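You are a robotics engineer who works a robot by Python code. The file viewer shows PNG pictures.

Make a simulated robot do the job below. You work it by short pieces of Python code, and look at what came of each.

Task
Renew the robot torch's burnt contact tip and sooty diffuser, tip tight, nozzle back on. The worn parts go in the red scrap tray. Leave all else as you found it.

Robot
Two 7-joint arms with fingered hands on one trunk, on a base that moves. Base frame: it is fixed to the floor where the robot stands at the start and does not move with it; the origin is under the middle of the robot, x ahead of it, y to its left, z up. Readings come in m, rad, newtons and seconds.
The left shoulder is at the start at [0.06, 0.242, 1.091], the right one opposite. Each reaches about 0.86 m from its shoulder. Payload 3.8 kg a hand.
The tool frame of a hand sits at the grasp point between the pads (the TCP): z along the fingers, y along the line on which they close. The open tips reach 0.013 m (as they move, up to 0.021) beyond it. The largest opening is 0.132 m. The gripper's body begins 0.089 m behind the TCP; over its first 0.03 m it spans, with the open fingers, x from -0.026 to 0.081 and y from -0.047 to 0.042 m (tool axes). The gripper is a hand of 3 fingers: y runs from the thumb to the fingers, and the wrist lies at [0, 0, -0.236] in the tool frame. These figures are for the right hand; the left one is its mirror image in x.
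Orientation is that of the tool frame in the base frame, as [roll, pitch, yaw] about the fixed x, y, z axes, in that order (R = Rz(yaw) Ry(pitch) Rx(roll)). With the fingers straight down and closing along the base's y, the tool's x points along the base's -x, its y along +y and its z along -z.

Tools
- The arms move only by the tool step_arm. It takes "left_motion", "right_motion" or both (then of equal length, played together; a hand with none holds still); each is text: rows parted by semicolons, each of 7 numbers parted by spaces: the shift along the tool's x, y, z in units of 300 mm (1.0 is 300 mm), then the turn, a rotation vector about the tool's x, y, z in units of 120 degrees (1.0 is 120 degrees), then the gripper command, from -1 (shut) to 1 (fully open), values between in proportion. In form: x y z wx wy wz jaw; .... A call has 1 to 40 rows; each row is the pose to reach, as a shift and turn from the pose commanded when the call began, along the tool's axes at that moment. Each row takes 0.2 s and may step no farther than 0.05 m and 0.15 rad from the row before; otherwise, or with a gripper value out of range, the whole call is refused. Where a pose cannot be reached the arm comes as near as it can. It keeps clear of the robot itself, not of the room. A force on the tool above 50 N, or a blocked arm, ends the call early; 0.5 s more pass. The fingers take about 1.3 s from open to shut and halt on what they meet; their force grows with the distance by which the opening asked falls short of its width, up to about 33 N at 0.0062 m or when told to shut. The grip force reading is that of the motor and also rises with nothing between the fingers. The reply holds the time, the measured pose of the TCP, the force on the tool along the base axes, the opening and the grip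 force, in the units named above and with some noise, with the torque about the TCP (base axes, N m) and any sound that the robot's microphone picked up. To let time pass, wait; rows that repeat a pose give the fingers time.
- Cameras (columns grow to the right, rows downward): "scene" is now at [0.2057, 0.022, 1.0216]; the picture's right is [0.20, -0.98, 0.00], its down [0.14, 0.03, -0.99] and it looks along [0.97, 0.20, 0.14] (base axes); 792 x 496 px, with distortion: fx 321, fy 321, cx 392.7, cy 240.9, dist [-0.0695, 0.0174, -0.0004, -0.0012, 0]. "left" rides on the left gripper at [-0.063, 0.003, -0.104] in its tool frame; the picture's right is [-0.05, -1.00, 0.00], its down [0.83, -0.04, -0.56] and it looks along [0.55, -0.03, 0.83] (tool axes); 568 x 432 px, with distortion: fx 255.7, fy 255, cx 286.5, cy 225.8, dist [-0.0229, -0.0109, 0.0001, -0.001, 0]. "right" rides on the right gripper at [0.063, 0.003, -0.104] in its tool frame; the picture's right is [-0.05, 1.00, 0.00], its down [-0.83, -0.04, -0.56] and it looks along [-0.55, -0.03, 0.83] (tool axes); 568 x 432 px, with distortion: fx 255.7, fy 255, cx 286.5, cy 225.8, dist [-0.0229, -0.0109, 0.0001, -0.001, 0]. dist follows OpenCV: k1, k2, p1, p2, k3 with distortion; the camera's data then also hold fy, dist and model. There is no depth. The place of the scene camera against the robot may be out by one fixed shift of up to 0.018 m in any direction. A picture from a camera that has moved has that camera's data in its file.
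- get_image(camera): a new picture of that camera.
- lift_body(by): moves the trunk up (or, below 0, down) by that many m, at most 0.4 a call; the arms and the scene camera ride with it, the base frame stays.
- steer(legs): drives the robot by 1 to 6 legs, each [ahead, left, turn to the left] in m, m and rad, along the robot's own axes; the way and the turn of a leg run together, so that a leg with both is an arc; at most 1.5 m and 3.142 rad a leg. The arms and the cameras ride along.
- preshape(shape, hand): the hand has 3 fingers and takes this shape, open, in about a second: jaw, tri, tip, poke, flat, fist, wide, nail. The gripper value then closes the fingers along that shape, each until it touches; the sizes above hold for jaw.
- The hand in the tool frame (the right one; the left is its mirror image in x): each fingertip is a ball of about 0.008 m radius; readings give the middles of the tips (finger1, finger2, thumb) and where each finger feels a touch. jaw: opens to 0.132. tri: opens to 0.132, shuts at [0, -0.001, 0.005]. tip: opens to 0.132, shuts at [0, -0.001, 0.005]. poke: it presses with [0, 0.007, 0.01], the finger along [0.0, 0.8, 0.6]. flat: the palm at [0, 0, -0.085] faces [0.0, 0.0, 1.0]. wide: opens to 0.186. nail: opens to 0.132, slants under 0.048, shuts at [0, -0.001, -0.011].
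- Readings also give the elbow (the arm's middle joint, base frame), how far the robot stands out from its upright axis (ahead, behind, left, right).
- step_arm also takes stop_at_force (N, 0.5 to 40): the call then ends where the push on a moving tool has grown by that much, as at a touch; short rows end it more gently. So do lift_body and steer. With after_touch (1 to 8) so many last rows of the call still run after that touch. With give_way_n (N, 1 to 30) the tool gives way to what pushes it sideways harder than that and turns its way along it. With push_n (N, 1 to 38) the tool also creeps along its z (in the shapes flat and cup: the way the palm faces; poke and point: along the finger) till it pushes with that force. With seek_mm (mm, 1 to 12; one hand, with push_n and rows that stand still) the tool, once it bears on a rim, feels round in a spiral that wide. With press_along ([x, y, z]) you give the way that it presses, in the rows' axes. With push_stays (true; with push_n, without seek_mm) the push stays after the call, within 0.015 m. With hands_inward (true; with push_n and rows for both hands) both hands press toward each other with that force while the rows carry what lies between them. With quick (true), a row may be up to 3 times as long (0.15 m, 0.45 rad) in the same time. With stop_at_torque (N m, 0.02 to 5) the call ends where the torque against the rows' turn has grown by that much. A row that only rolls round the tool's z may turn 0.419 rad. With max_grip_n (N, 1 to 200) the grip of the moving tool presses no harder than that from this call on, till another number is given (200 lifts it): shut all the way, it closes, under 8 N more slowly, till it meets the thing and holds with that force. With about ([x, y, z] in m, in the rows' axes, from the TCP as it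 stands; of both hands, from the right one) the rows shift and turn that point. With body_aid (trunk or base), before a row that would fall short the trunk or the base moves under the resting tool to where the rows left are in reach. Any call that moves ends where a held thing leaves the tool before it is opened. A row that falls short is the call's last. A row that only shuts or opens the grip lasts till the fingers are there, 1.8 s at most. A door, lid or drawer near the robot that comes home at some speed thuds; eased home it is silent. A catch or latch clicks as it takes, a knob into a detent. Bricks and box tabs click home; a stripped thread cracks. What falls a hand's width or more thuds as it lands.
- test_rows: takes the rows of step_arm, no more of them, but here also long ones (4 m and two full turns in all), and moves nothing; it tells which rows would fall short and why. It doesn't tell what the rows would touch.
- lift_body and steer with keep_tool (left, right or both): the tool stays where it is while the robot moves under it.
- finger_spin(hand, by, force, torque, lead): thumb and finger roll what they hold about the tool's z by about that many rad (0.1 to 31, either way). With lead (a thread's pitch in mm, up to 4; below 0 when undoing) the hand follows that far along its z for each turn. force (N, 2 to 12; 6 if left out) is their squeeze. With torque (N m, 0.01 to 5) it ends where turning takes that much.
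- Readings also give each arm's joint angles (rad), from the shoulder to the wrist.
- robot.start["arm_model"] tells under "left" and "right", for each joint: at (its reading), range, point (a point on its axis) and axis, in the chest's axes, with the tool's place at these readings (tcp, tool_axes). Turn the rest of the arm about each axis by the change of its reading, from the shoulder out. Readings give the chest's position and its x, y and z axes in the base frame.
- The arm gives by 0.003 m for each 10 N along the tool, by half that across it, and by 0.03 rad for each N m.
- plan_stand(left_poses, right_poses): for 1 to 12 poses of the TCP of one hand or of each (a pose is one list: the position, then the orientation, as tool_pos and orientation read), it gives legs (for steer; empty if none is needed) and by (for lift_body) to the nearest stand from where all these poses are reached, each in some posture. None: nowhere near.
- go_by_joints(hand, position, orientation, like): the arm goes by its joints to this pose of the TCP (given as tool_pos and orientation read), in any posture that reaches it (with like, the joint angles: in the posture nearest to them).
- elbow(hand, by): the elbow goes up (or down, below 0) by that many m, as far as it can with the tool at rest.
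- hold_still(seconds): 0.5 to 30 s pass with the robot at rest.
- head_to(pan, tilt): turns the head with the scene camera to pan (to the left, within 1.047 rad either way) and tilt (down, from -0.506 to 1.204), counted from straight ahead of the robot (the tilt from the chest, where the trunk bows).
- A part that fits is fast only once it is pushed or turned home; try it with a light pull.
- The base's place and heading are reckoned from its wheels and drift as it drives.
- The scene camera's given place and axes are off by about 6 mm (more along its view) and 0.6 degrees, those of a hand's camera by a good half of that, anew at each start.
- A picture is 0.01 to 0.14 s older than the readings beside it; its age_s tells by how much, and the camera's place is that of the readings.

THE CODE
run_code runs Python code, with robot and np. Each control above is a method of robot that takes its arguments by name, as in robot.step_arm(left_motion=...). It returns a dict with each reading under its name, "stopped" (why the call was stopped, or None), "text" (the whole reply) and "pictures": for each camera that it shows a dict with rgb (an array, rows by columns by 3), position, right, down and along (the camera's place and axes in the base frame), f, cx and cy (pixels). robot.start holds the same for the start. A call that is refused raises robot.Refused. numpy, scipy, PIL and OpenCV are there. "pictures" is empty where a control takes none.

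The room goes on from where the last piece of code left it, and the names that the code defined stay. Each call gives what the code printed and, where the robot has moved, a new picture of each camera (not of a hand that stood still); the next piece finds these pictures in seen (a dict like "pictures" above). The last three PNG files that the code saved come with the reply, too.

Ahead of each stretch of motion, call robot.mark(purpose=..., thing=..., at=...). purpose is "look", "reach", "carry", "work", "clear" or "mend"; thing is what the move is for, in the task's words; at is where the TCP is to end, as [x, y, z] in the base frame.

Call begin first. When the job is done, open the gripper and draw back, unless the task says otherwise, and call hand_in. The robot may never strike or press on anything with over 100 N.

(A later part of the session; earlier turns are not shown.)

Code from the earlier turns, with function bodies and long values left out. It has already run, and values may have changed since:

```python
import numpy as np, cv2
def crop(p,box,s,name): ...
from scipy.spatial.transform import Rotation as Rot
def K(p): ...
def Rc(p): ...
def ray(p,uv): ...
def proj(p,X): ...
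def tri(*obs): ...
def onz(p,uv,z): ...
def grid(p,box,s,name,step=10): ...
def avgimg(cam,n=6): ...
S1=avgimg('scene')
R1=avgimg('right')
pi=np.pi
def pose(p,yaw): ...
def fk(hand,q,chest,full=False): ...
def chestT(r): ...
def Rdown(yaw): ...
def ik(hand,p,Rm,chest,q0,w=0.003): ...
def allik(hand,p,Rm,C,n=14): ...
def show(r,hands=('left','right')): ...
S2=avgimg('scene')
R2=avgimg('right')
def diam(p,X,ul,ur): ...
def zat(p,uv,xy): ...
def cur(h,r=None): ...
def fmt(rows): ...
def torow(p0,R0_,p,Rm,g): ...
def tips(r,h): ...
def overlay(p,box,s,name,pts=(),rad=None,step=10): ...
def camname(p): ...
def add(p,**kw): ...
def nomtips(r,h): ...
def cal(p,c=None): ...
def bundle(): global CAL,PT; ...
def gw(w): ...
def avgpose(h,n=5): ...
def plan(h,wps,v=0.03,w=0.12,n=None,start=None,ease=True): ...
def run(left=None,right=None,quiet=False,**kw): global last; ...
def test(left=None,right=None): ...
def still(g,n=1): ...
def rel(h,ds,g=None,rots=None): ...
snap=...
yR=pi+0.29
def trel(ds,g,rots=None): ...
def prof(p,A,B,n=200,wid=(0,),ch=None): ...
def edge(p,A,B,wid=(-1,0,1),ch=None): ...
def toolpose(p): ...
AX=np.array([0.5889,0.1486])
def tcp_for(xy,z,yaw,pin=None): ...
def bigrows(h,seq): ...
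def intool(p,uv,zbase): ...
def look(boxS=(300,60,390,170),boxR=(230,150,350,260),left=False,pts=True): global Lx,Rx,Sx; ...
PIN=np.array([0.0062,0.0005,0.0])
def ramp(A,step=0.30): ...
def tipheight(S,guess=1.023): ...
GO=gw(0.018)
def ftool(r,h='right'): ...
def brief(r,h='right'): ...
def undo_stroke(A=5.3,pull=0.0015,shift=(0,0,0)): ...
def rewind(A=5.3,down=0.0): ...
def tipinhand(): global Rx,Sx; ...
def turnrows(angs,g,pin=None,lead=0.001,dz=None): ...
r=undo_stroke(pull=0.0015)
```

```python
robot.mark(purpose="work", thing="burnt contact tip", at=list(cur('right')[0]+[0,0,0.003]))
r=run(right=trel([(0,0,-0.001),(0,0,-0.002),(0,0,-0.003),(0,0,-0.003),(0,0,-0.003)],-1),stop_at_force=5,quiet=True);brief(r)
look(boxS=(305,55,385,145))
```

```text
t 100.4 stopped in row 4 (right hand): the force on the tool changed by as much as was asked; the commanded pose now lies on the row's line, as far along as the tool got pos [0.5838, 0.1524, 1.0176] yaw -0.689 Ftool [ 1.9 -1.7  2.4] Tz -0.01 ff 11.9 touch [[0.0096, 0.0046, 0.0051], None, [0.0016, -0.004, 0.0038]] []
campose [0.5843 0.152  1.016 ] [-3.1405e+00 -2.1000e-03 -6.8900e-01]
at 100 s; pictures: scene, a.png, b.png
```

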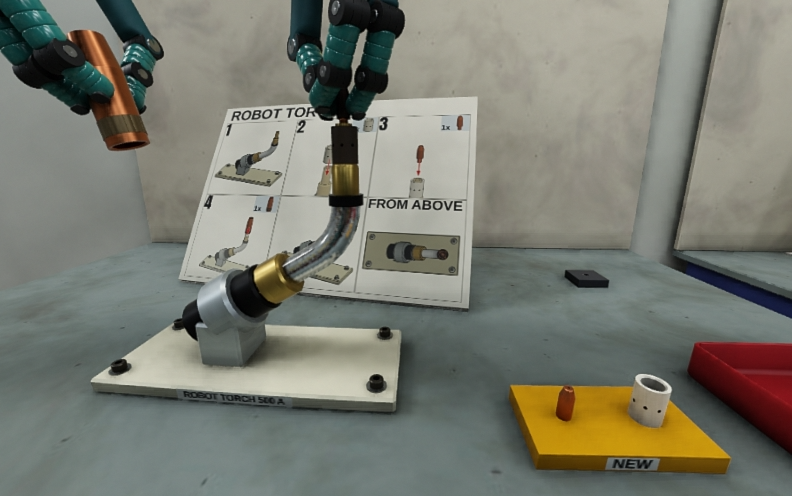

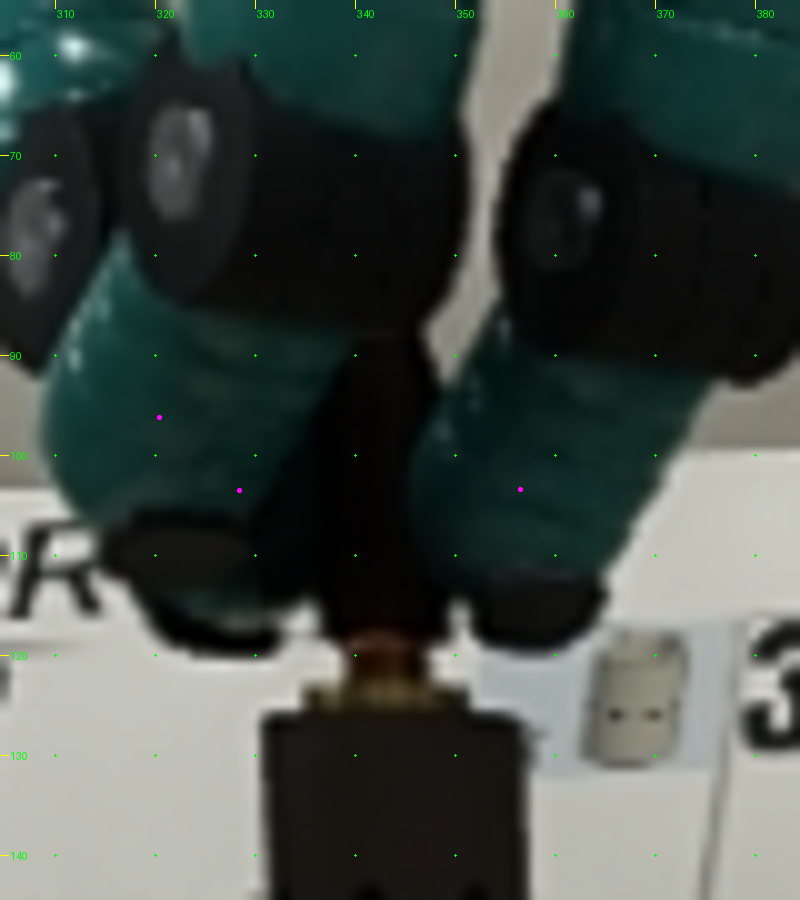

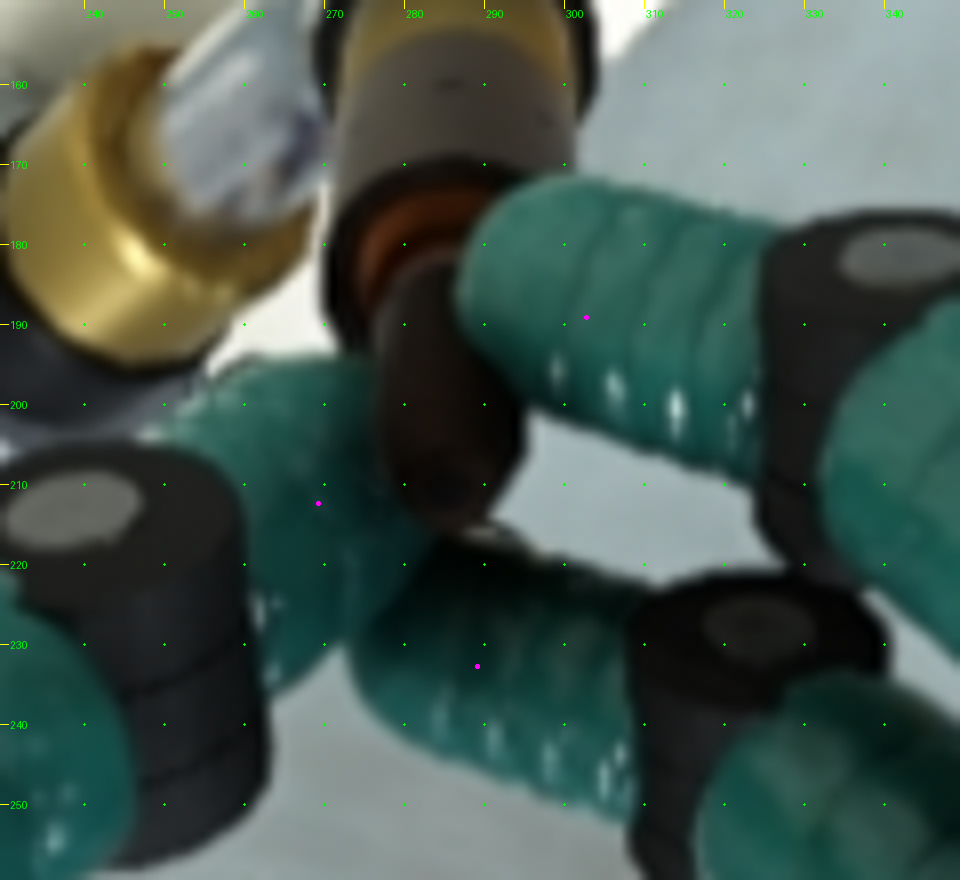

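```python
def corr_undo():
    h=tipinhand();pt,Rt=toolpose(Rx)
    tg=np.array([0.5848,0.1472,1.0149+(h-0.0524)])
    d=Rt.T@(tg-pt);print('height',round(h,4),'corr',(d*1000).round(1));return h,d
robot.mark(purpose="work", thing="burnt contact tip", at=list(tcp_for(AX,1.016,0.29)))
r=rewind(down=0.001)
h,d=corr_undo()
assert np.linalg.norm(d)<0.004
robot.mark(purpose="work", thing="burnt contact tip", at=list(tcp_for(AX,1.019,5.6)))
r=undo_stroke(pull=0.0025,shift=d)
look(boxS=(305,55,385,145))
```

```text
t 105.7 None pos [0.5817, 0.1476, 1.016] yaw 0.293 Ftool [-0.1 -0.6 -0.1] Tz -0.01 ff 0.0 touch None []
height 0.0534 corr [ 0.3  1.5 -0.9]
t 107.4 None pos [0.5835, 0.1479, 1.0167] yaw 0.298 Ftool [-0.9 -1.5  0.5] Tz 0.01 ff 5.5 touch [[0.0084, 0.005, 0.0058], None, [0.0031, -0.0038, 0.0041]] []
t 111.8 None pos [0.5849, 0.1531, 1.0216] yaw -0.684 Ftool [-4.2 -1.2 -1. ] Tz -0.01 ff 12.1 touch [[0.0084, 0.0045, 0.0058], None, [0.0019, -0.0042, 0.0039]] []
campose [0.5857 0.1511 1.0204] [-3.1392  0.0048 -0.6846]
at 112 s; pictures: scene, right, a.png, b.png
```

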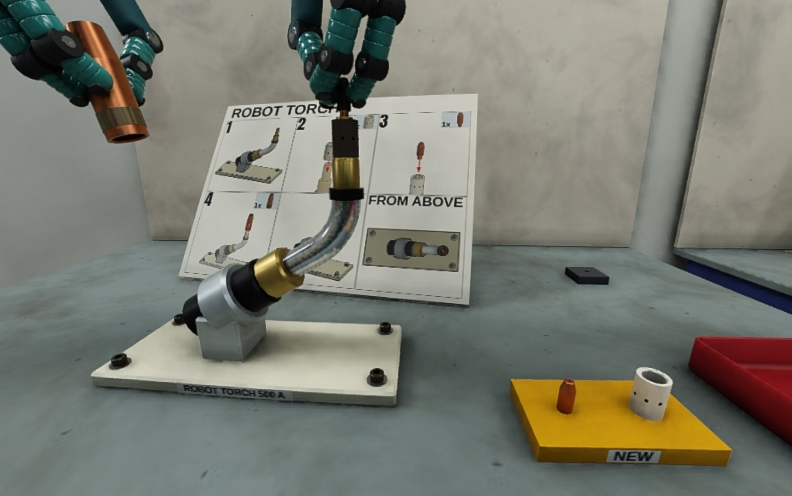

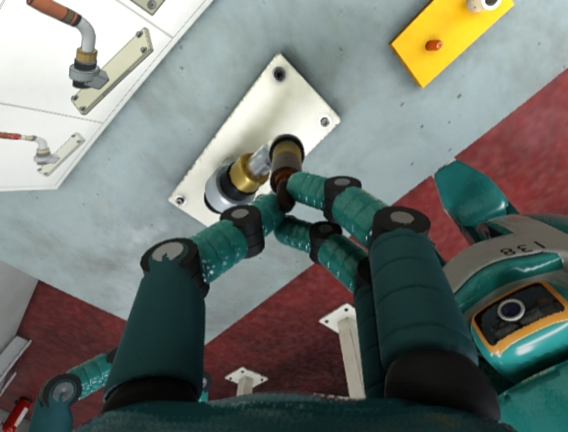

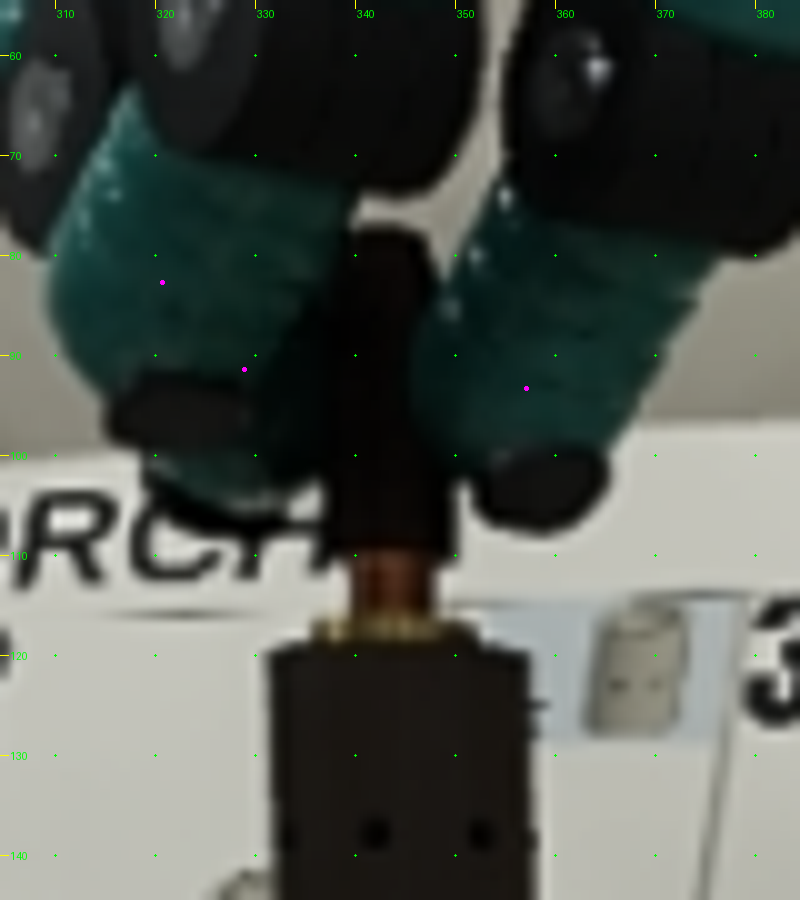

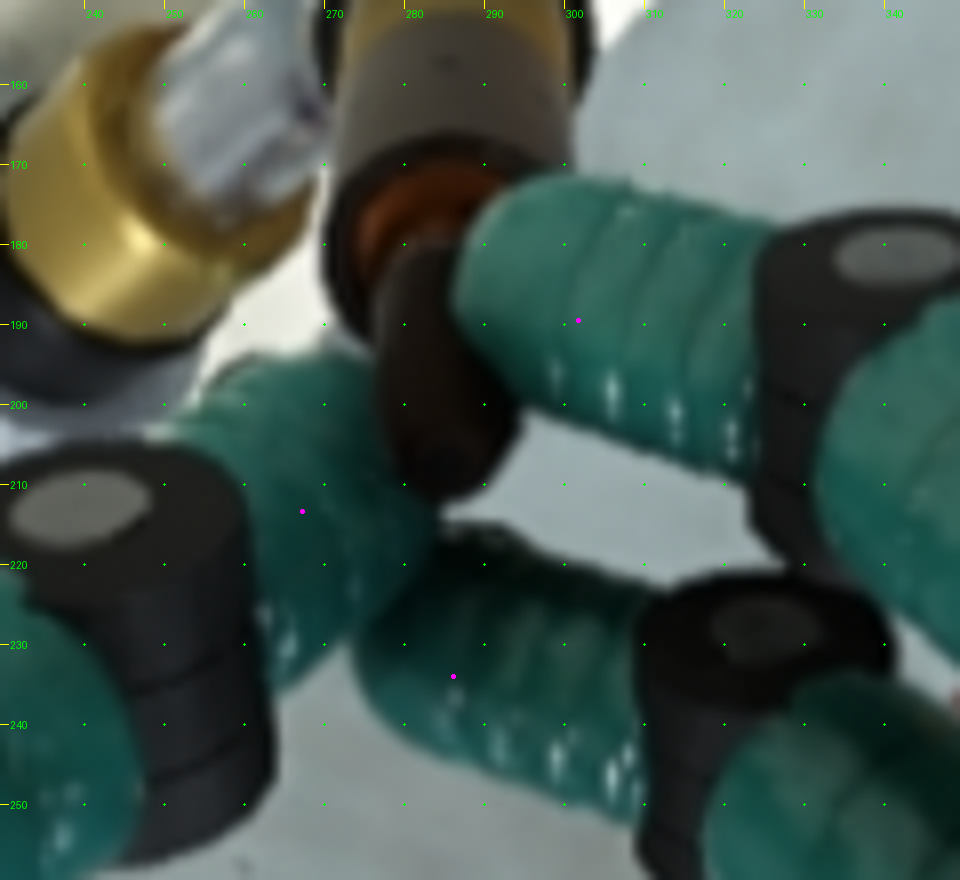

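```python
c=cal(Sx);top=edge(Sx,(343,75),(343,81),wid=(-0.5,0,0.5));u=proj(c,[*AX,0.972]);db=edge(Sx,u-[0,4],u+[0,4]);print(top,zat(c,top,AX)[2]-zat(c,db,AX)[2])
robot.mark(purpose="work", thing="burnt contact tip", at=list(cur('right')[0]+[0,0,0.003]))
r=run(right=trel([(0,0,-0.001),(0,0,-0.002),(0,0,-0.003),(0,0,-0.003),(0,0,-0.003)],-1),stop_at_force=5,quiet=True);brief(r)
look(boxS=(305,55,385,145))
```

```text
[343.          76.81403542] 0.05459999999999998
t 113.1 stopped in row 4 (right hand): the force on the tool changed by as much as was asked; the commanded pose now lies on the row's line, as far along as the tool got pos [0.5851, 0.1524, 1.0225] yaw -0.683 Ftool [-0.5 -0.3  1.1] Tz -0.04 ff 12.6 touch [[0.0088, 0.0062, 0.0058], None, [0.0011, -0.0031, 0.0037]] []
campose [0.585  0.1531 1.0212] [-3.1408e+00  3.1000e-03 -6.8280e-01]
at 113 s; pictures: scene, a.png, b.png
```

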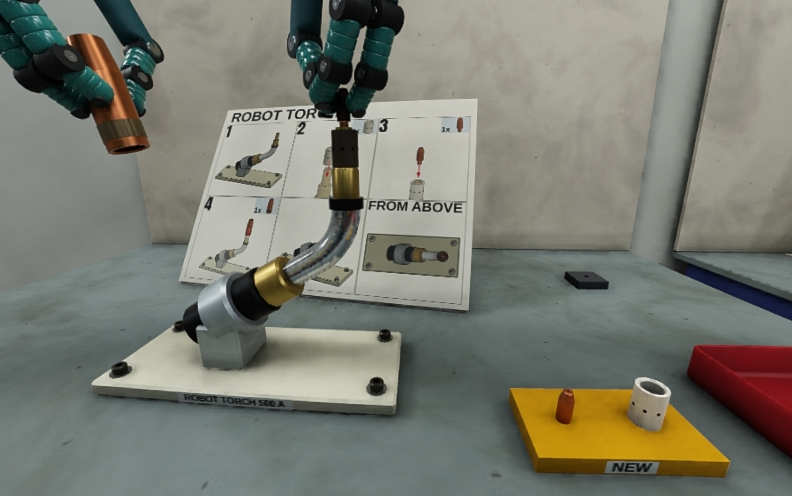

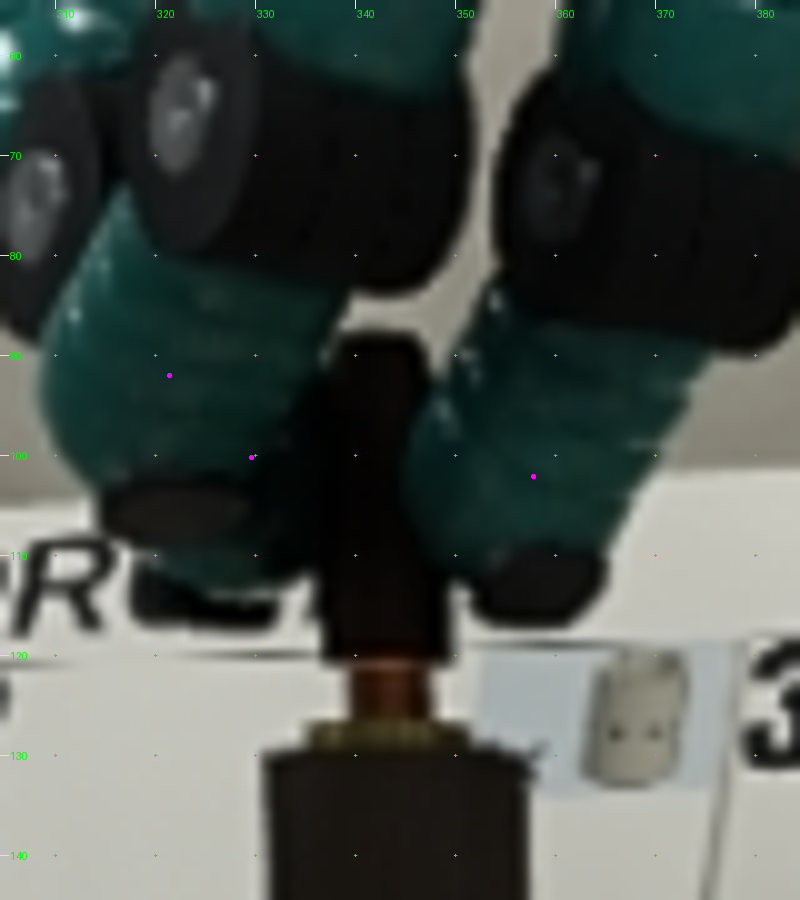

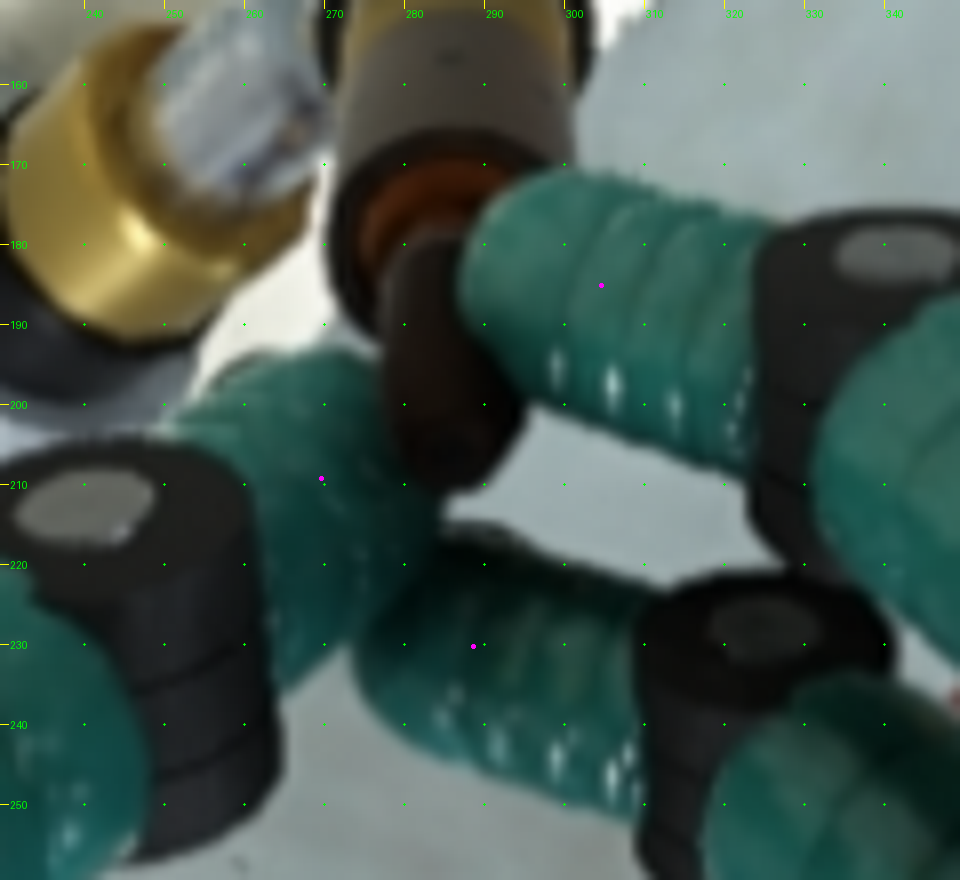

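```python
def turnrows(angs,g,pin=None,lead=0.00125,dz=None):
    pin=PIN if pin is None else np.array(pin);out=[]
    for i,a in enumerate(angs):
        Z=Rot.from_rotvec([0,0,a]).as_matrix();d=pin-Z@pin;d[2]=lead*a/(2*pi)+(0 if dz is None else dz[i])
        out.append(list(d/0.3)+[0,0,a/(2*pi/3),g[i] if isinstance(g,(list,np.ndarray)) else g])
    return out
def tipinhand(guess):
    global Sx,Rx
    Sx=snap('scene');Rx=snap('right')
    c=cal(Sx);u=proj(c,[*AX,0.9718+guess]);top=edge(Sx,u-[0,5],u+[0,5])
    u=proj(c,[*AX,0.972]);db=edge(Sx,u-[0,4],u+[0,4])
    return zat(c,top,AX)[2]-zat(c,db,AX)[2]
def corr_undo(guess):
    h=tipinhand(guess);pt,Rt=toolpose(Rx)
    tg=np.array([0.5848,0.1472,1.0145+(h-0.0524)])
    d=Rt.T@(tg-pt);print('height',round(h,4),'corr',(d*1000).round(1));return h,d
h=0.0546
for k in range(2):
    zt=1.0145+(h-0.0524)
    robot.mark(purpose="work", thing="burnt contact tip", at=list(tcp_for(AX,zt,0.29)))
    r=rewind(down=float(np.clip(toolpose(snap('right',1))[0][2]-zt,0,0.005)))
    h,d=corr_undo(h)
    if np.linalg.norm(d)>0.004: break
    robot.mark(purpose="work", thing="burnt contact tip", at=list(tcp_for(AX,zt+0.001,5.6)))
    r=undo_stroke(pull=0.0,shift=d);h+=0.00105
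    r=run(right=trel([(0,0,-0.001),(0,0,-0.002),(0,0,-0.003),(0,0,-0.004),(0,0,-0.004)],-1),stop_at_force=5,quiet=True);brief(r)
    if r['stopped'] is None: break
look(boxS=(305,55,385,145))
```

```text
t 118.4 None pos [0.5815, 0.1468, 1.0177] yaw 0.294 Ftool [0.1 0.8 0.2] Tz -0.03 ff 0.1 touch None []
height 0.0544 corr [ 0.7 -0.4  0.6]
t 119.9 None pos [0.5814, 0.1468, 1.0175] yaw 0.3 Ftool [-0.4  0.3 -0.1] Tz -0.02 ff 9.1 touch [[0.008, 0.0051, 0.0061], None, [0.0032, -0.003, 0.0028]] []
t 124.4 None pos [0.5854, 0.1545, 1.0185] yaw -0.684 Ftool [-1.  -0.3 -0.4] Tz -0.02 ff 6.7 touch [[0.0084, 0.006, 0.0061], None, [0.0028, -0.0033, 0.0042]] []
t 125.6 None pos [0.585, 0.1519, 1.0227] yaw -0.686 Ftool [ 0.1  0.  -0.2] Tz 0.0 ff 6.8 touch [[0.0078, 0.0056, 0.0059], None, [0.0029, -0.0035, 0.0037]] []
campose [0.5861 0.1521 1.0203] [ 3.136e+00  2.200e-03 -6.848e-01]
at 126 s; pictures: scene, a.png, b.png
```

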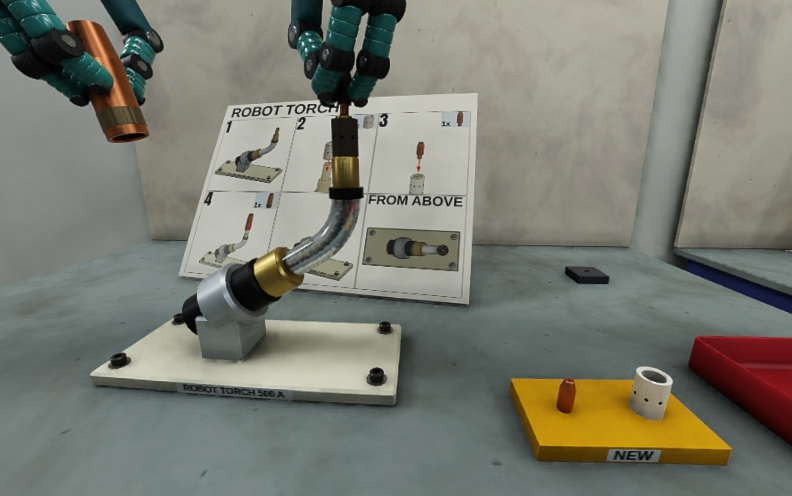

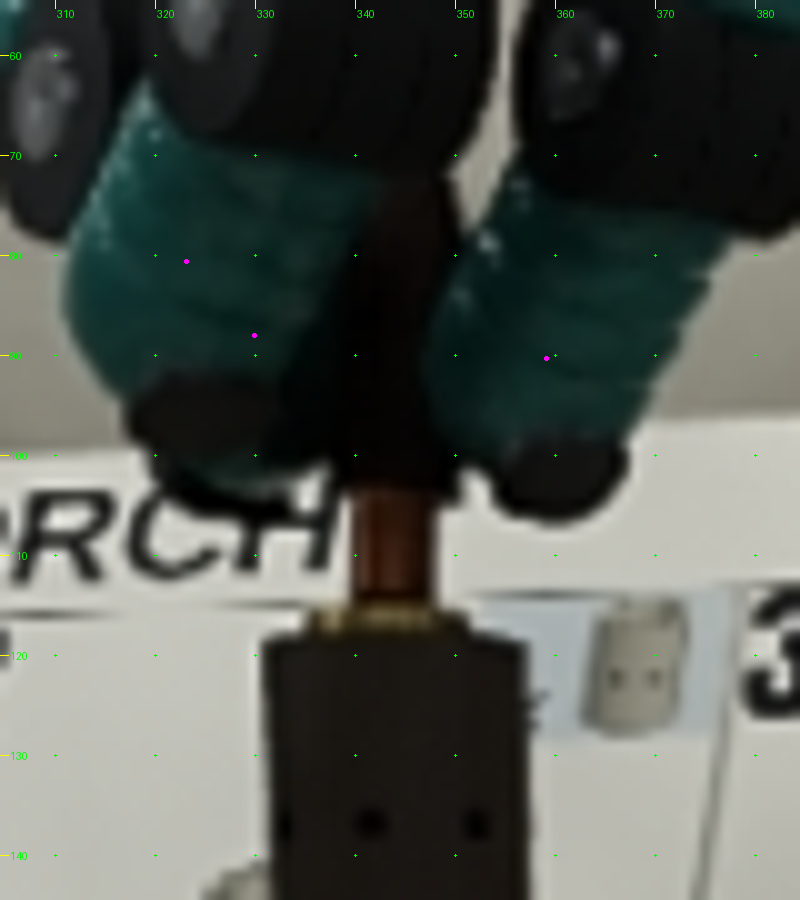

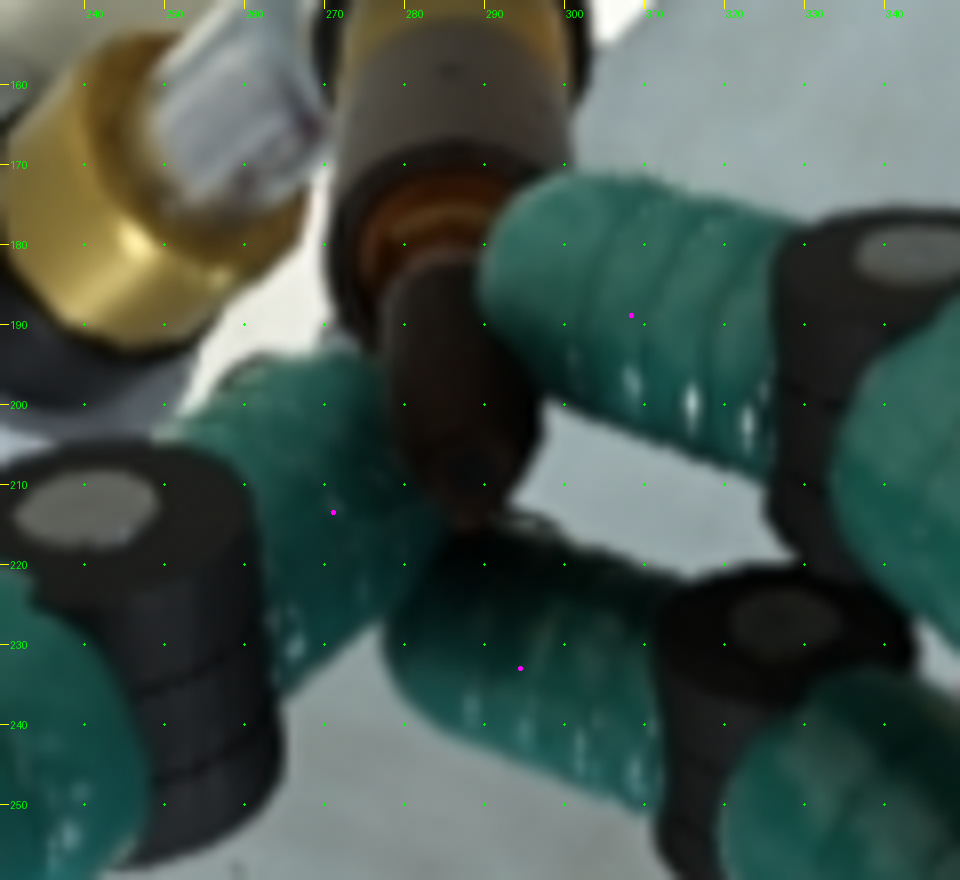

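```python
c=cal(R2)
print(tri((cal(S1),(492,209)),(cal(R1),(266,243))))
TR=[onz(c,uv,0.829) for uv in [(111,131),(203,117),(221,181),(141,192)]];print(TR,np.mean(TR,0))
for uv in [(20,355),(396,338),(790,312)]: print('edge',onz(cal(S1),uv,0.80))
print('holder bottom', zat(cal(S2),(534,477.5),PT['FL'][:2]))
p0,Rs=cur('right');yaw0=np.arctan2(Rs[1,0],Rs[0,0])
TRAY=np.mean(TR,0)
rows=plan('right',[(p0+[0,0,0.012],Rs,-1),(p0+[0,-0.003,0.028],Rs,-1),((0.58,0.06,1.04),yaw0-0.6,-1),((TRAY[0],TRAY[1]+0.03,0.91),pi+0.15,-1),((TRAY[0]+0.01,TRAY[1]-0.015,0.832),pi,-1)],v=0.035,w=0.135)
print(len(rows));test(right=rows)
```

```text
(array([ 0.6143, -0.1357,  0.8296]), [array([-0.7, -0.2]), array([-0.4, -0.1])])
[array([ 0.5194, -0.2868,  0.829 ]), array([ 0.5092, -0.1366,  0.829 ]), array([ 0.6146, -0.1301,  0.829 ]), array([ 0.6269, -0.2781,  0.829 ])] [ 0.567525 -0.2079    0.829   ]
edge [0.3779 0.2575 0.8   ]
edge [ 0.4018 -0.0094  0.8   ]
edge [ 0.4263 -0.3496  0.8   ]
holder bottom [0.5095 0.0172 0.8006]
26
every row is in reach
right fingertips at the last pose, as now bent (base frame): [[0.566, -0.211, 0.824], [0.59, -0.219, 0.827], [0.578, -0.23, 0.826]]
at 126 s; pictures: scene
```

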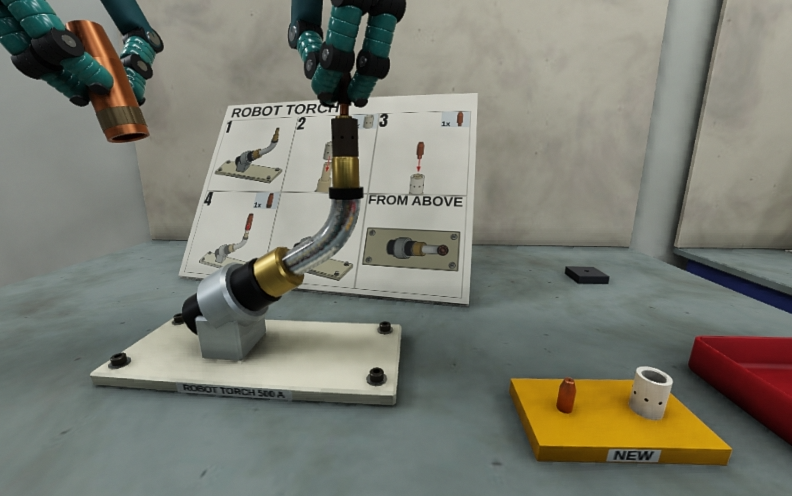

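```python
robot.mark(purpose="carry", thing="burnt contact tip", at=[TRAY[0]+0.01,TRAY[1]-0.015,0.832])
r=run(right=rows)
Rt1=snap('right');grid(Rt1,(140,60,500,330),3.5,'a.png',20)
```

```text
t 131.4 stopped: None
right pos [0.5785, -0.2204, 0.8308] ori [3.138, 0.0, -3.135] F [0.2, 0.4, -0.2] T [0.0, 0.01, 0.0] w 0.0 ff 8.0 q [1.712, 1.527, -1.415, 2.1, 1.6, -1.302, -0.613]
  > left_touch: [[-0.0082, 0.0096, 0.0047], [0.0093, 0.0123, 0.004], [-0.0008, -0.0108, 0.0035]]
  > right_touch: [[0.0078, 0.0047, 0.005], -, [0.0032, -0.0029, 0.0041]]
  > right joints allow a turn about the tool's z of: [3.491, -2.269]
chest [0.1773, 0.0697, 1.0972] base [0.1413, 0.0692, 0.001]
at 131 s; pictures: scene, right, a.png
```

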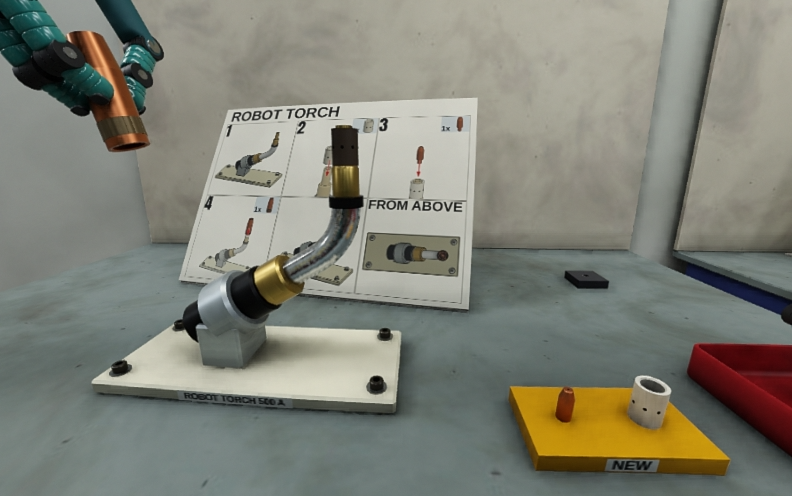

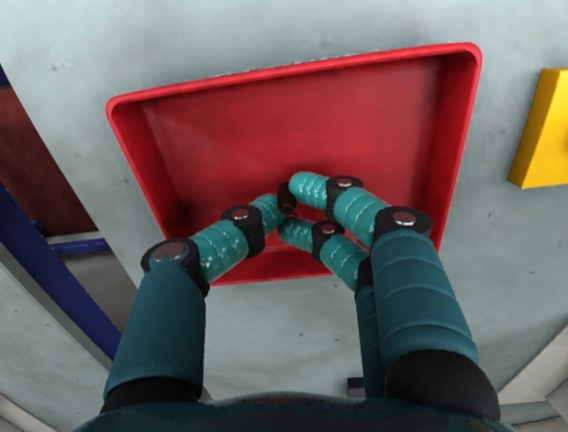

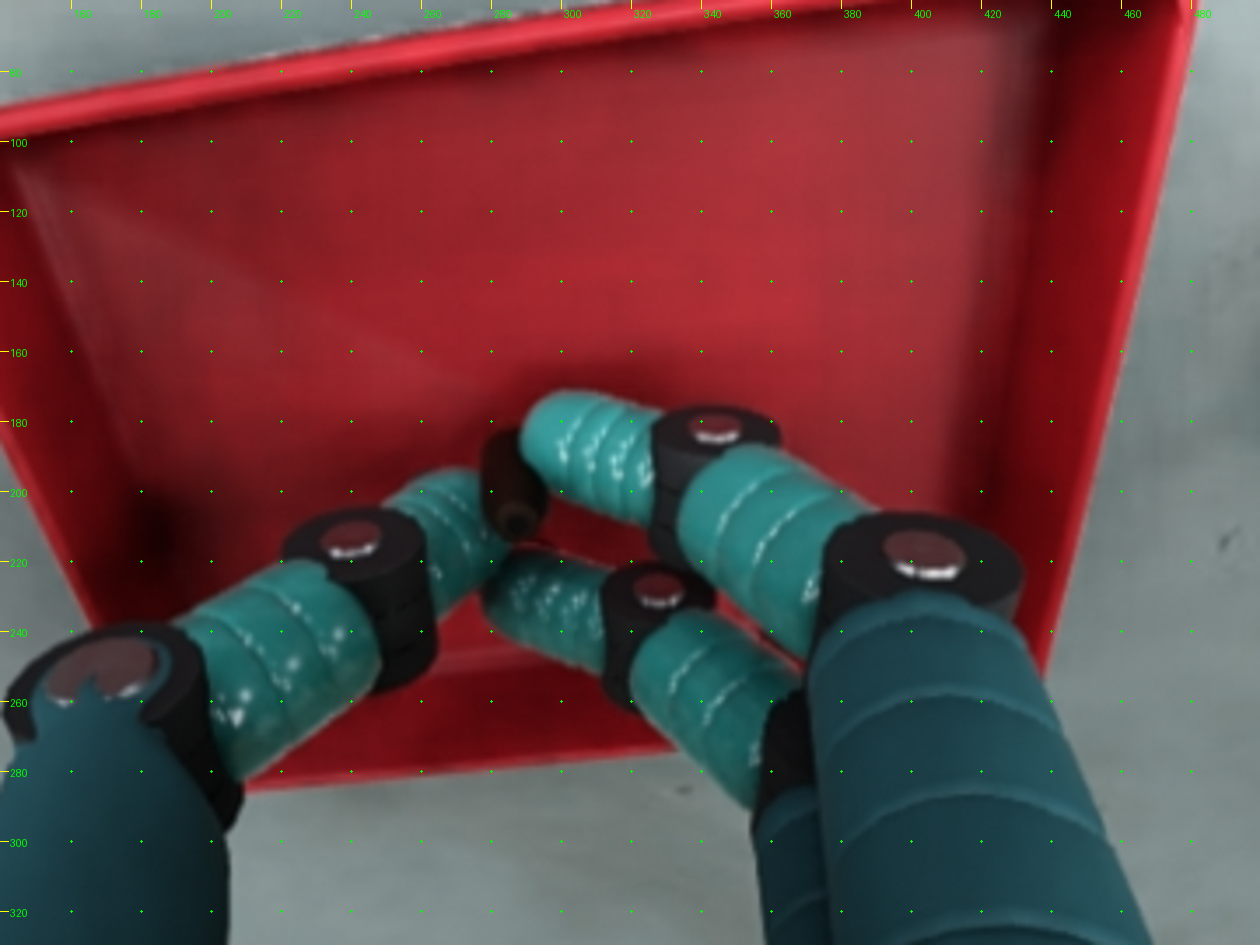

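```python
robot.mark(purpose="clear", thing="burnt contact tip", at=list(cur('right')[0]))
r=run(right=still(gw(0.028),2),quiet=True);brief(r)
Rt2=snap('right',2)
DP=np.array([0.0,0.0028,0])
tgt=tcp_for((0.5886,0.1486),0.9925,yR,DP)
p0,Rs=cur('right')
rows=plan('right',[(p0+[0,0.005,0.05],pi,gw(0.03)),((0.58,-0.03,1.0),pi+0.15,gw(0.04)),((tgt[0],tgt[1]-0.02,1.04),yR,gw(0.04)),((tgt[0],tgt[1],1.02),yR,gw(0.04)),(tgt,yR,gw(0.034))],v=0.03)
print(len(rows))
if test(right=rows):
    robot.mark(purpose="reach", thing="sooty diffuser", at=list(tgt))
    r=run(right=rows)
    look(boxS=(290,80,400,200),boxR=(220,150,360,270))
    grid(Rt2,(140,60,500,330),2.5,'c.png',20)
```

```text
t 132.8 None pos [0.5786, -0.2203, 0.8307] yaw 3.14 Ftool [-0.1  0.3  0. ] Tz 0.01 ff 0.1 touch None []
21
every row is in reach
right fingertips at the last pose, as now bent (base frame): [[0.57, 0.162, 0.987], [0.593, 0.168, 0.987], [0.594, 0.123, 0.988]]
t 137.5 stopped: None
right pos [0.5864, 0.1456, 0.9919] ori [-3.139, 0.003, -2.846] F [0.1, 0.0, -0.8] T [0.01, 0.0, -0.03] w 0.0326 ff 0.1 q [2.243, 0.529, -1.309, 1.511, 1.848, -1.627, -0.379]
  > left_touch: [[-0.0076, 0.0099, 0.0051], [0.0088, 0.0117, 0.0054], [0.0004, -0.0116, 0.0033]]
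  > right joints allow a turn about the tool's z of: [3.84, -2.618]
chest [0.1776, 0.0681, 1.099] base [0.1413, 0.0692, 0.001]
campose [0.5859 0.146  0.9906] [-3.1389e+00  1.2000e-03 -2.8458e+00]
at 137 s; pictures: scene, right, a.png, b.png, c.png
```

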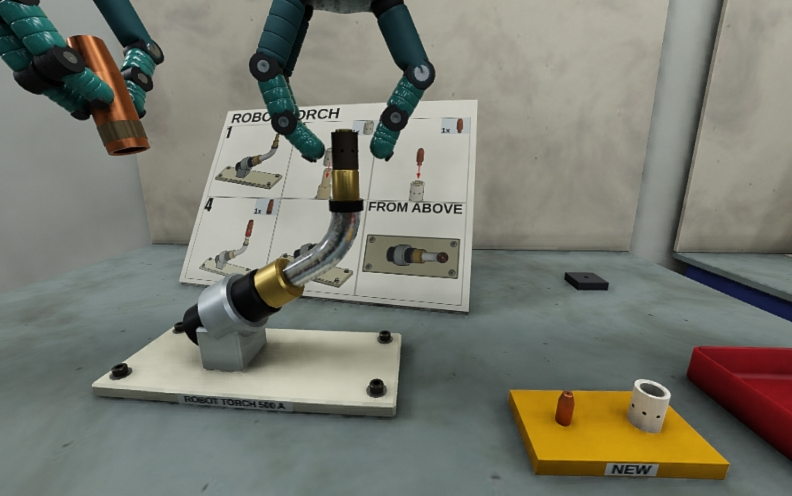

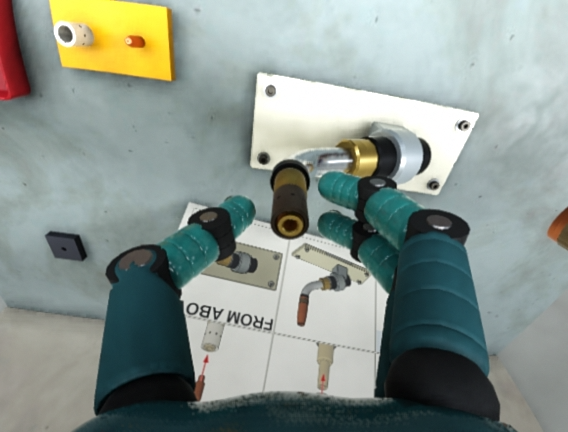

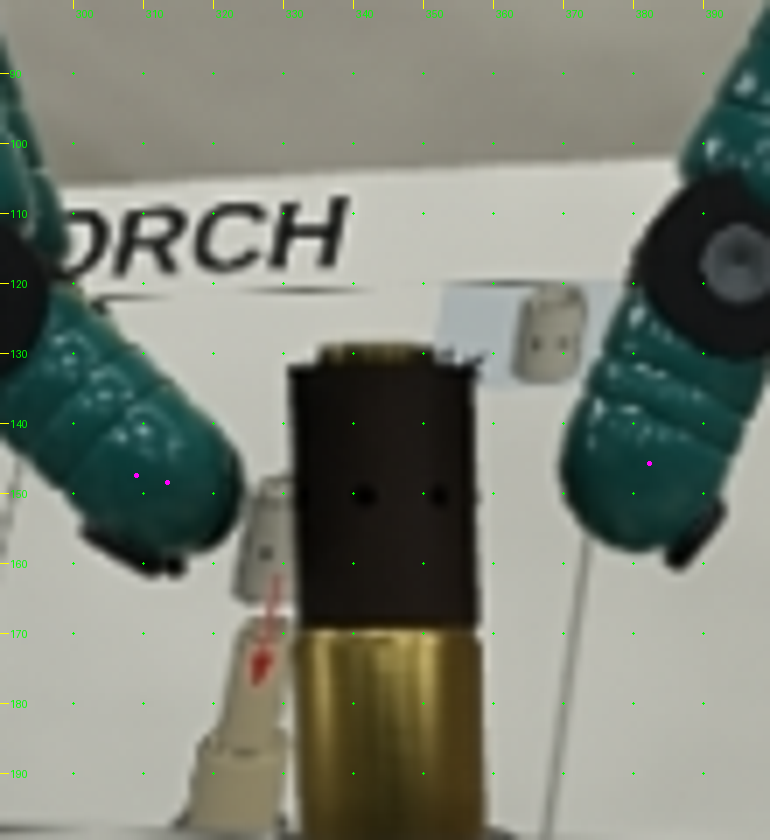

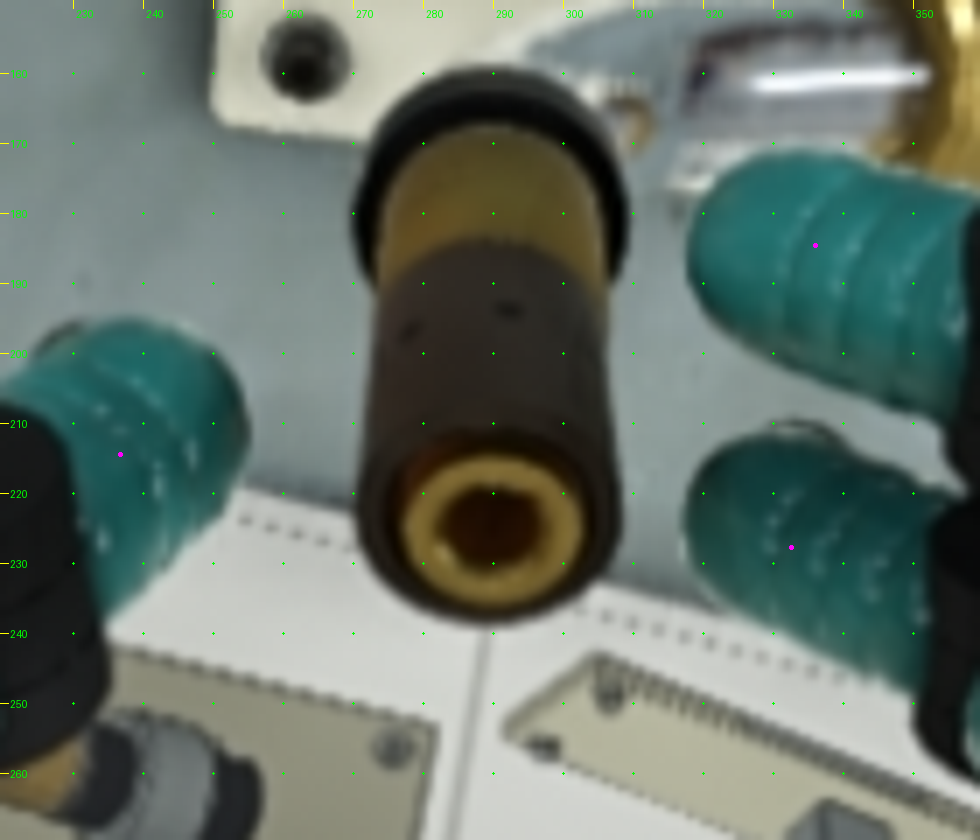

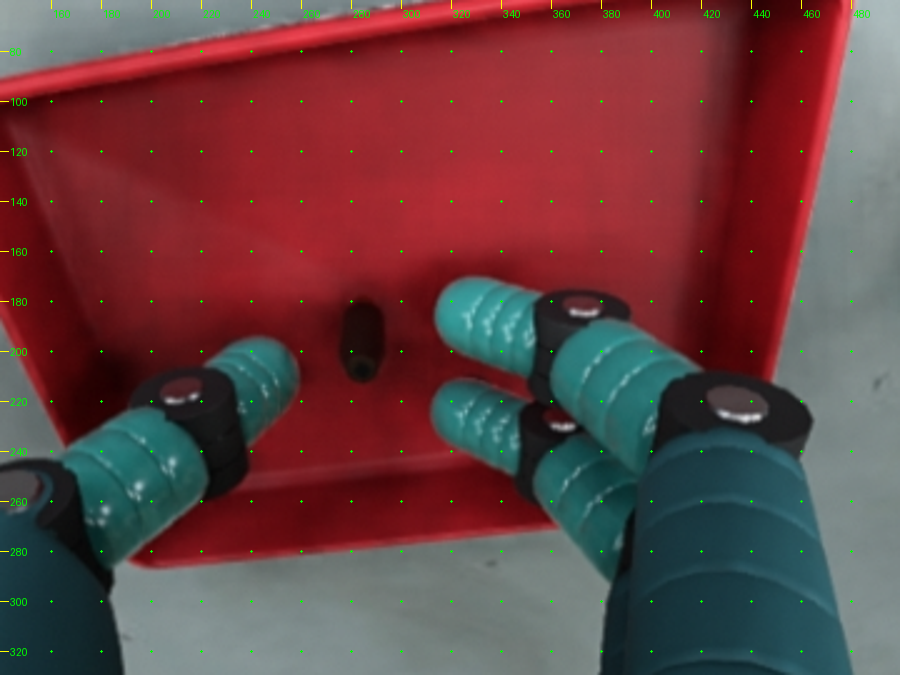

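```python
Rh=Rx;Sh=Sx
X,xt=intool(Rx,(290,225.3),1.0000);print(X,xt)
sh=np.array([xt[0]+0.0006,xt[1]-0.0028,0]);print(sh)
s3=list(sh/0.3)
robot.mark(purpose="reach", thing="sooty diffuser", at=list(cur('right')[0]))
r=run(right=[s3+[0,0,0,gw(0.026)],s3+[0,0,0,-1],s3+[0,0,0,-1]],max_grip_n=12,quiet=True);brief(r);print(r['right_fingertips'])
Rg=snap('right');DGRIP=toolpose(Rg);print(DGRIP[0])
robot.mark(purpose="work", thing="sooty diffuser", at=list(cur('right')[0]+[0,0,0.04]))
r=run(right=trel([(0,0,-z) for z in (0.002,0.006,0.011,0.016,0.021,0.026,0.031,0.036,0.04)],-1),stop_at_force=12,quiet=True);brief(r)
look(boxS=(290,40,400,200),boxR=(220,150,360,270),left=True)
```

```text
[0.5867 0.1481 1.    ] [-0.00134477  0.00174364 -0.00943019]
[-0.00074477 -0.00105636  0.        ]
t 139.1 None pos [0.5892, 0.1448, 0.9917] yaw -2.846 Ftool [ 0.2  0.4 -0.4] Tz 0.03 ff 8.4 touch [[0.0062, 0.0081, 0.0045], [-0.008, 0.01, 0.005], [-0.0009, -0.0058, 0.0036]] []
[[0.0121, 0.0121, 0.0052], [-0.0117, 0.0136, 0.0049], [-0.0003, -0.013, 0.004]]
[0.5865615  0.14585306 0.99192877]
t 141.4 None pos [0.5887, 0.1428, 1.0316] yaw -2.846 Ftool [-0.1 -0.2  0.6] Tz 0.03 ff 8.8 touch [[0.0075, 0.008, 0.0047], [-0.008, 0.0106, 0.0046], [-0.0008, -0.0058, 0.0039]] []
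campose [0.5874 0.1435 1.0318] [-3.1402e+00  8.0000e-04 -2.8473e+00]
at 141 s; pictures: scene, right, a.png, b.png, c.png
```

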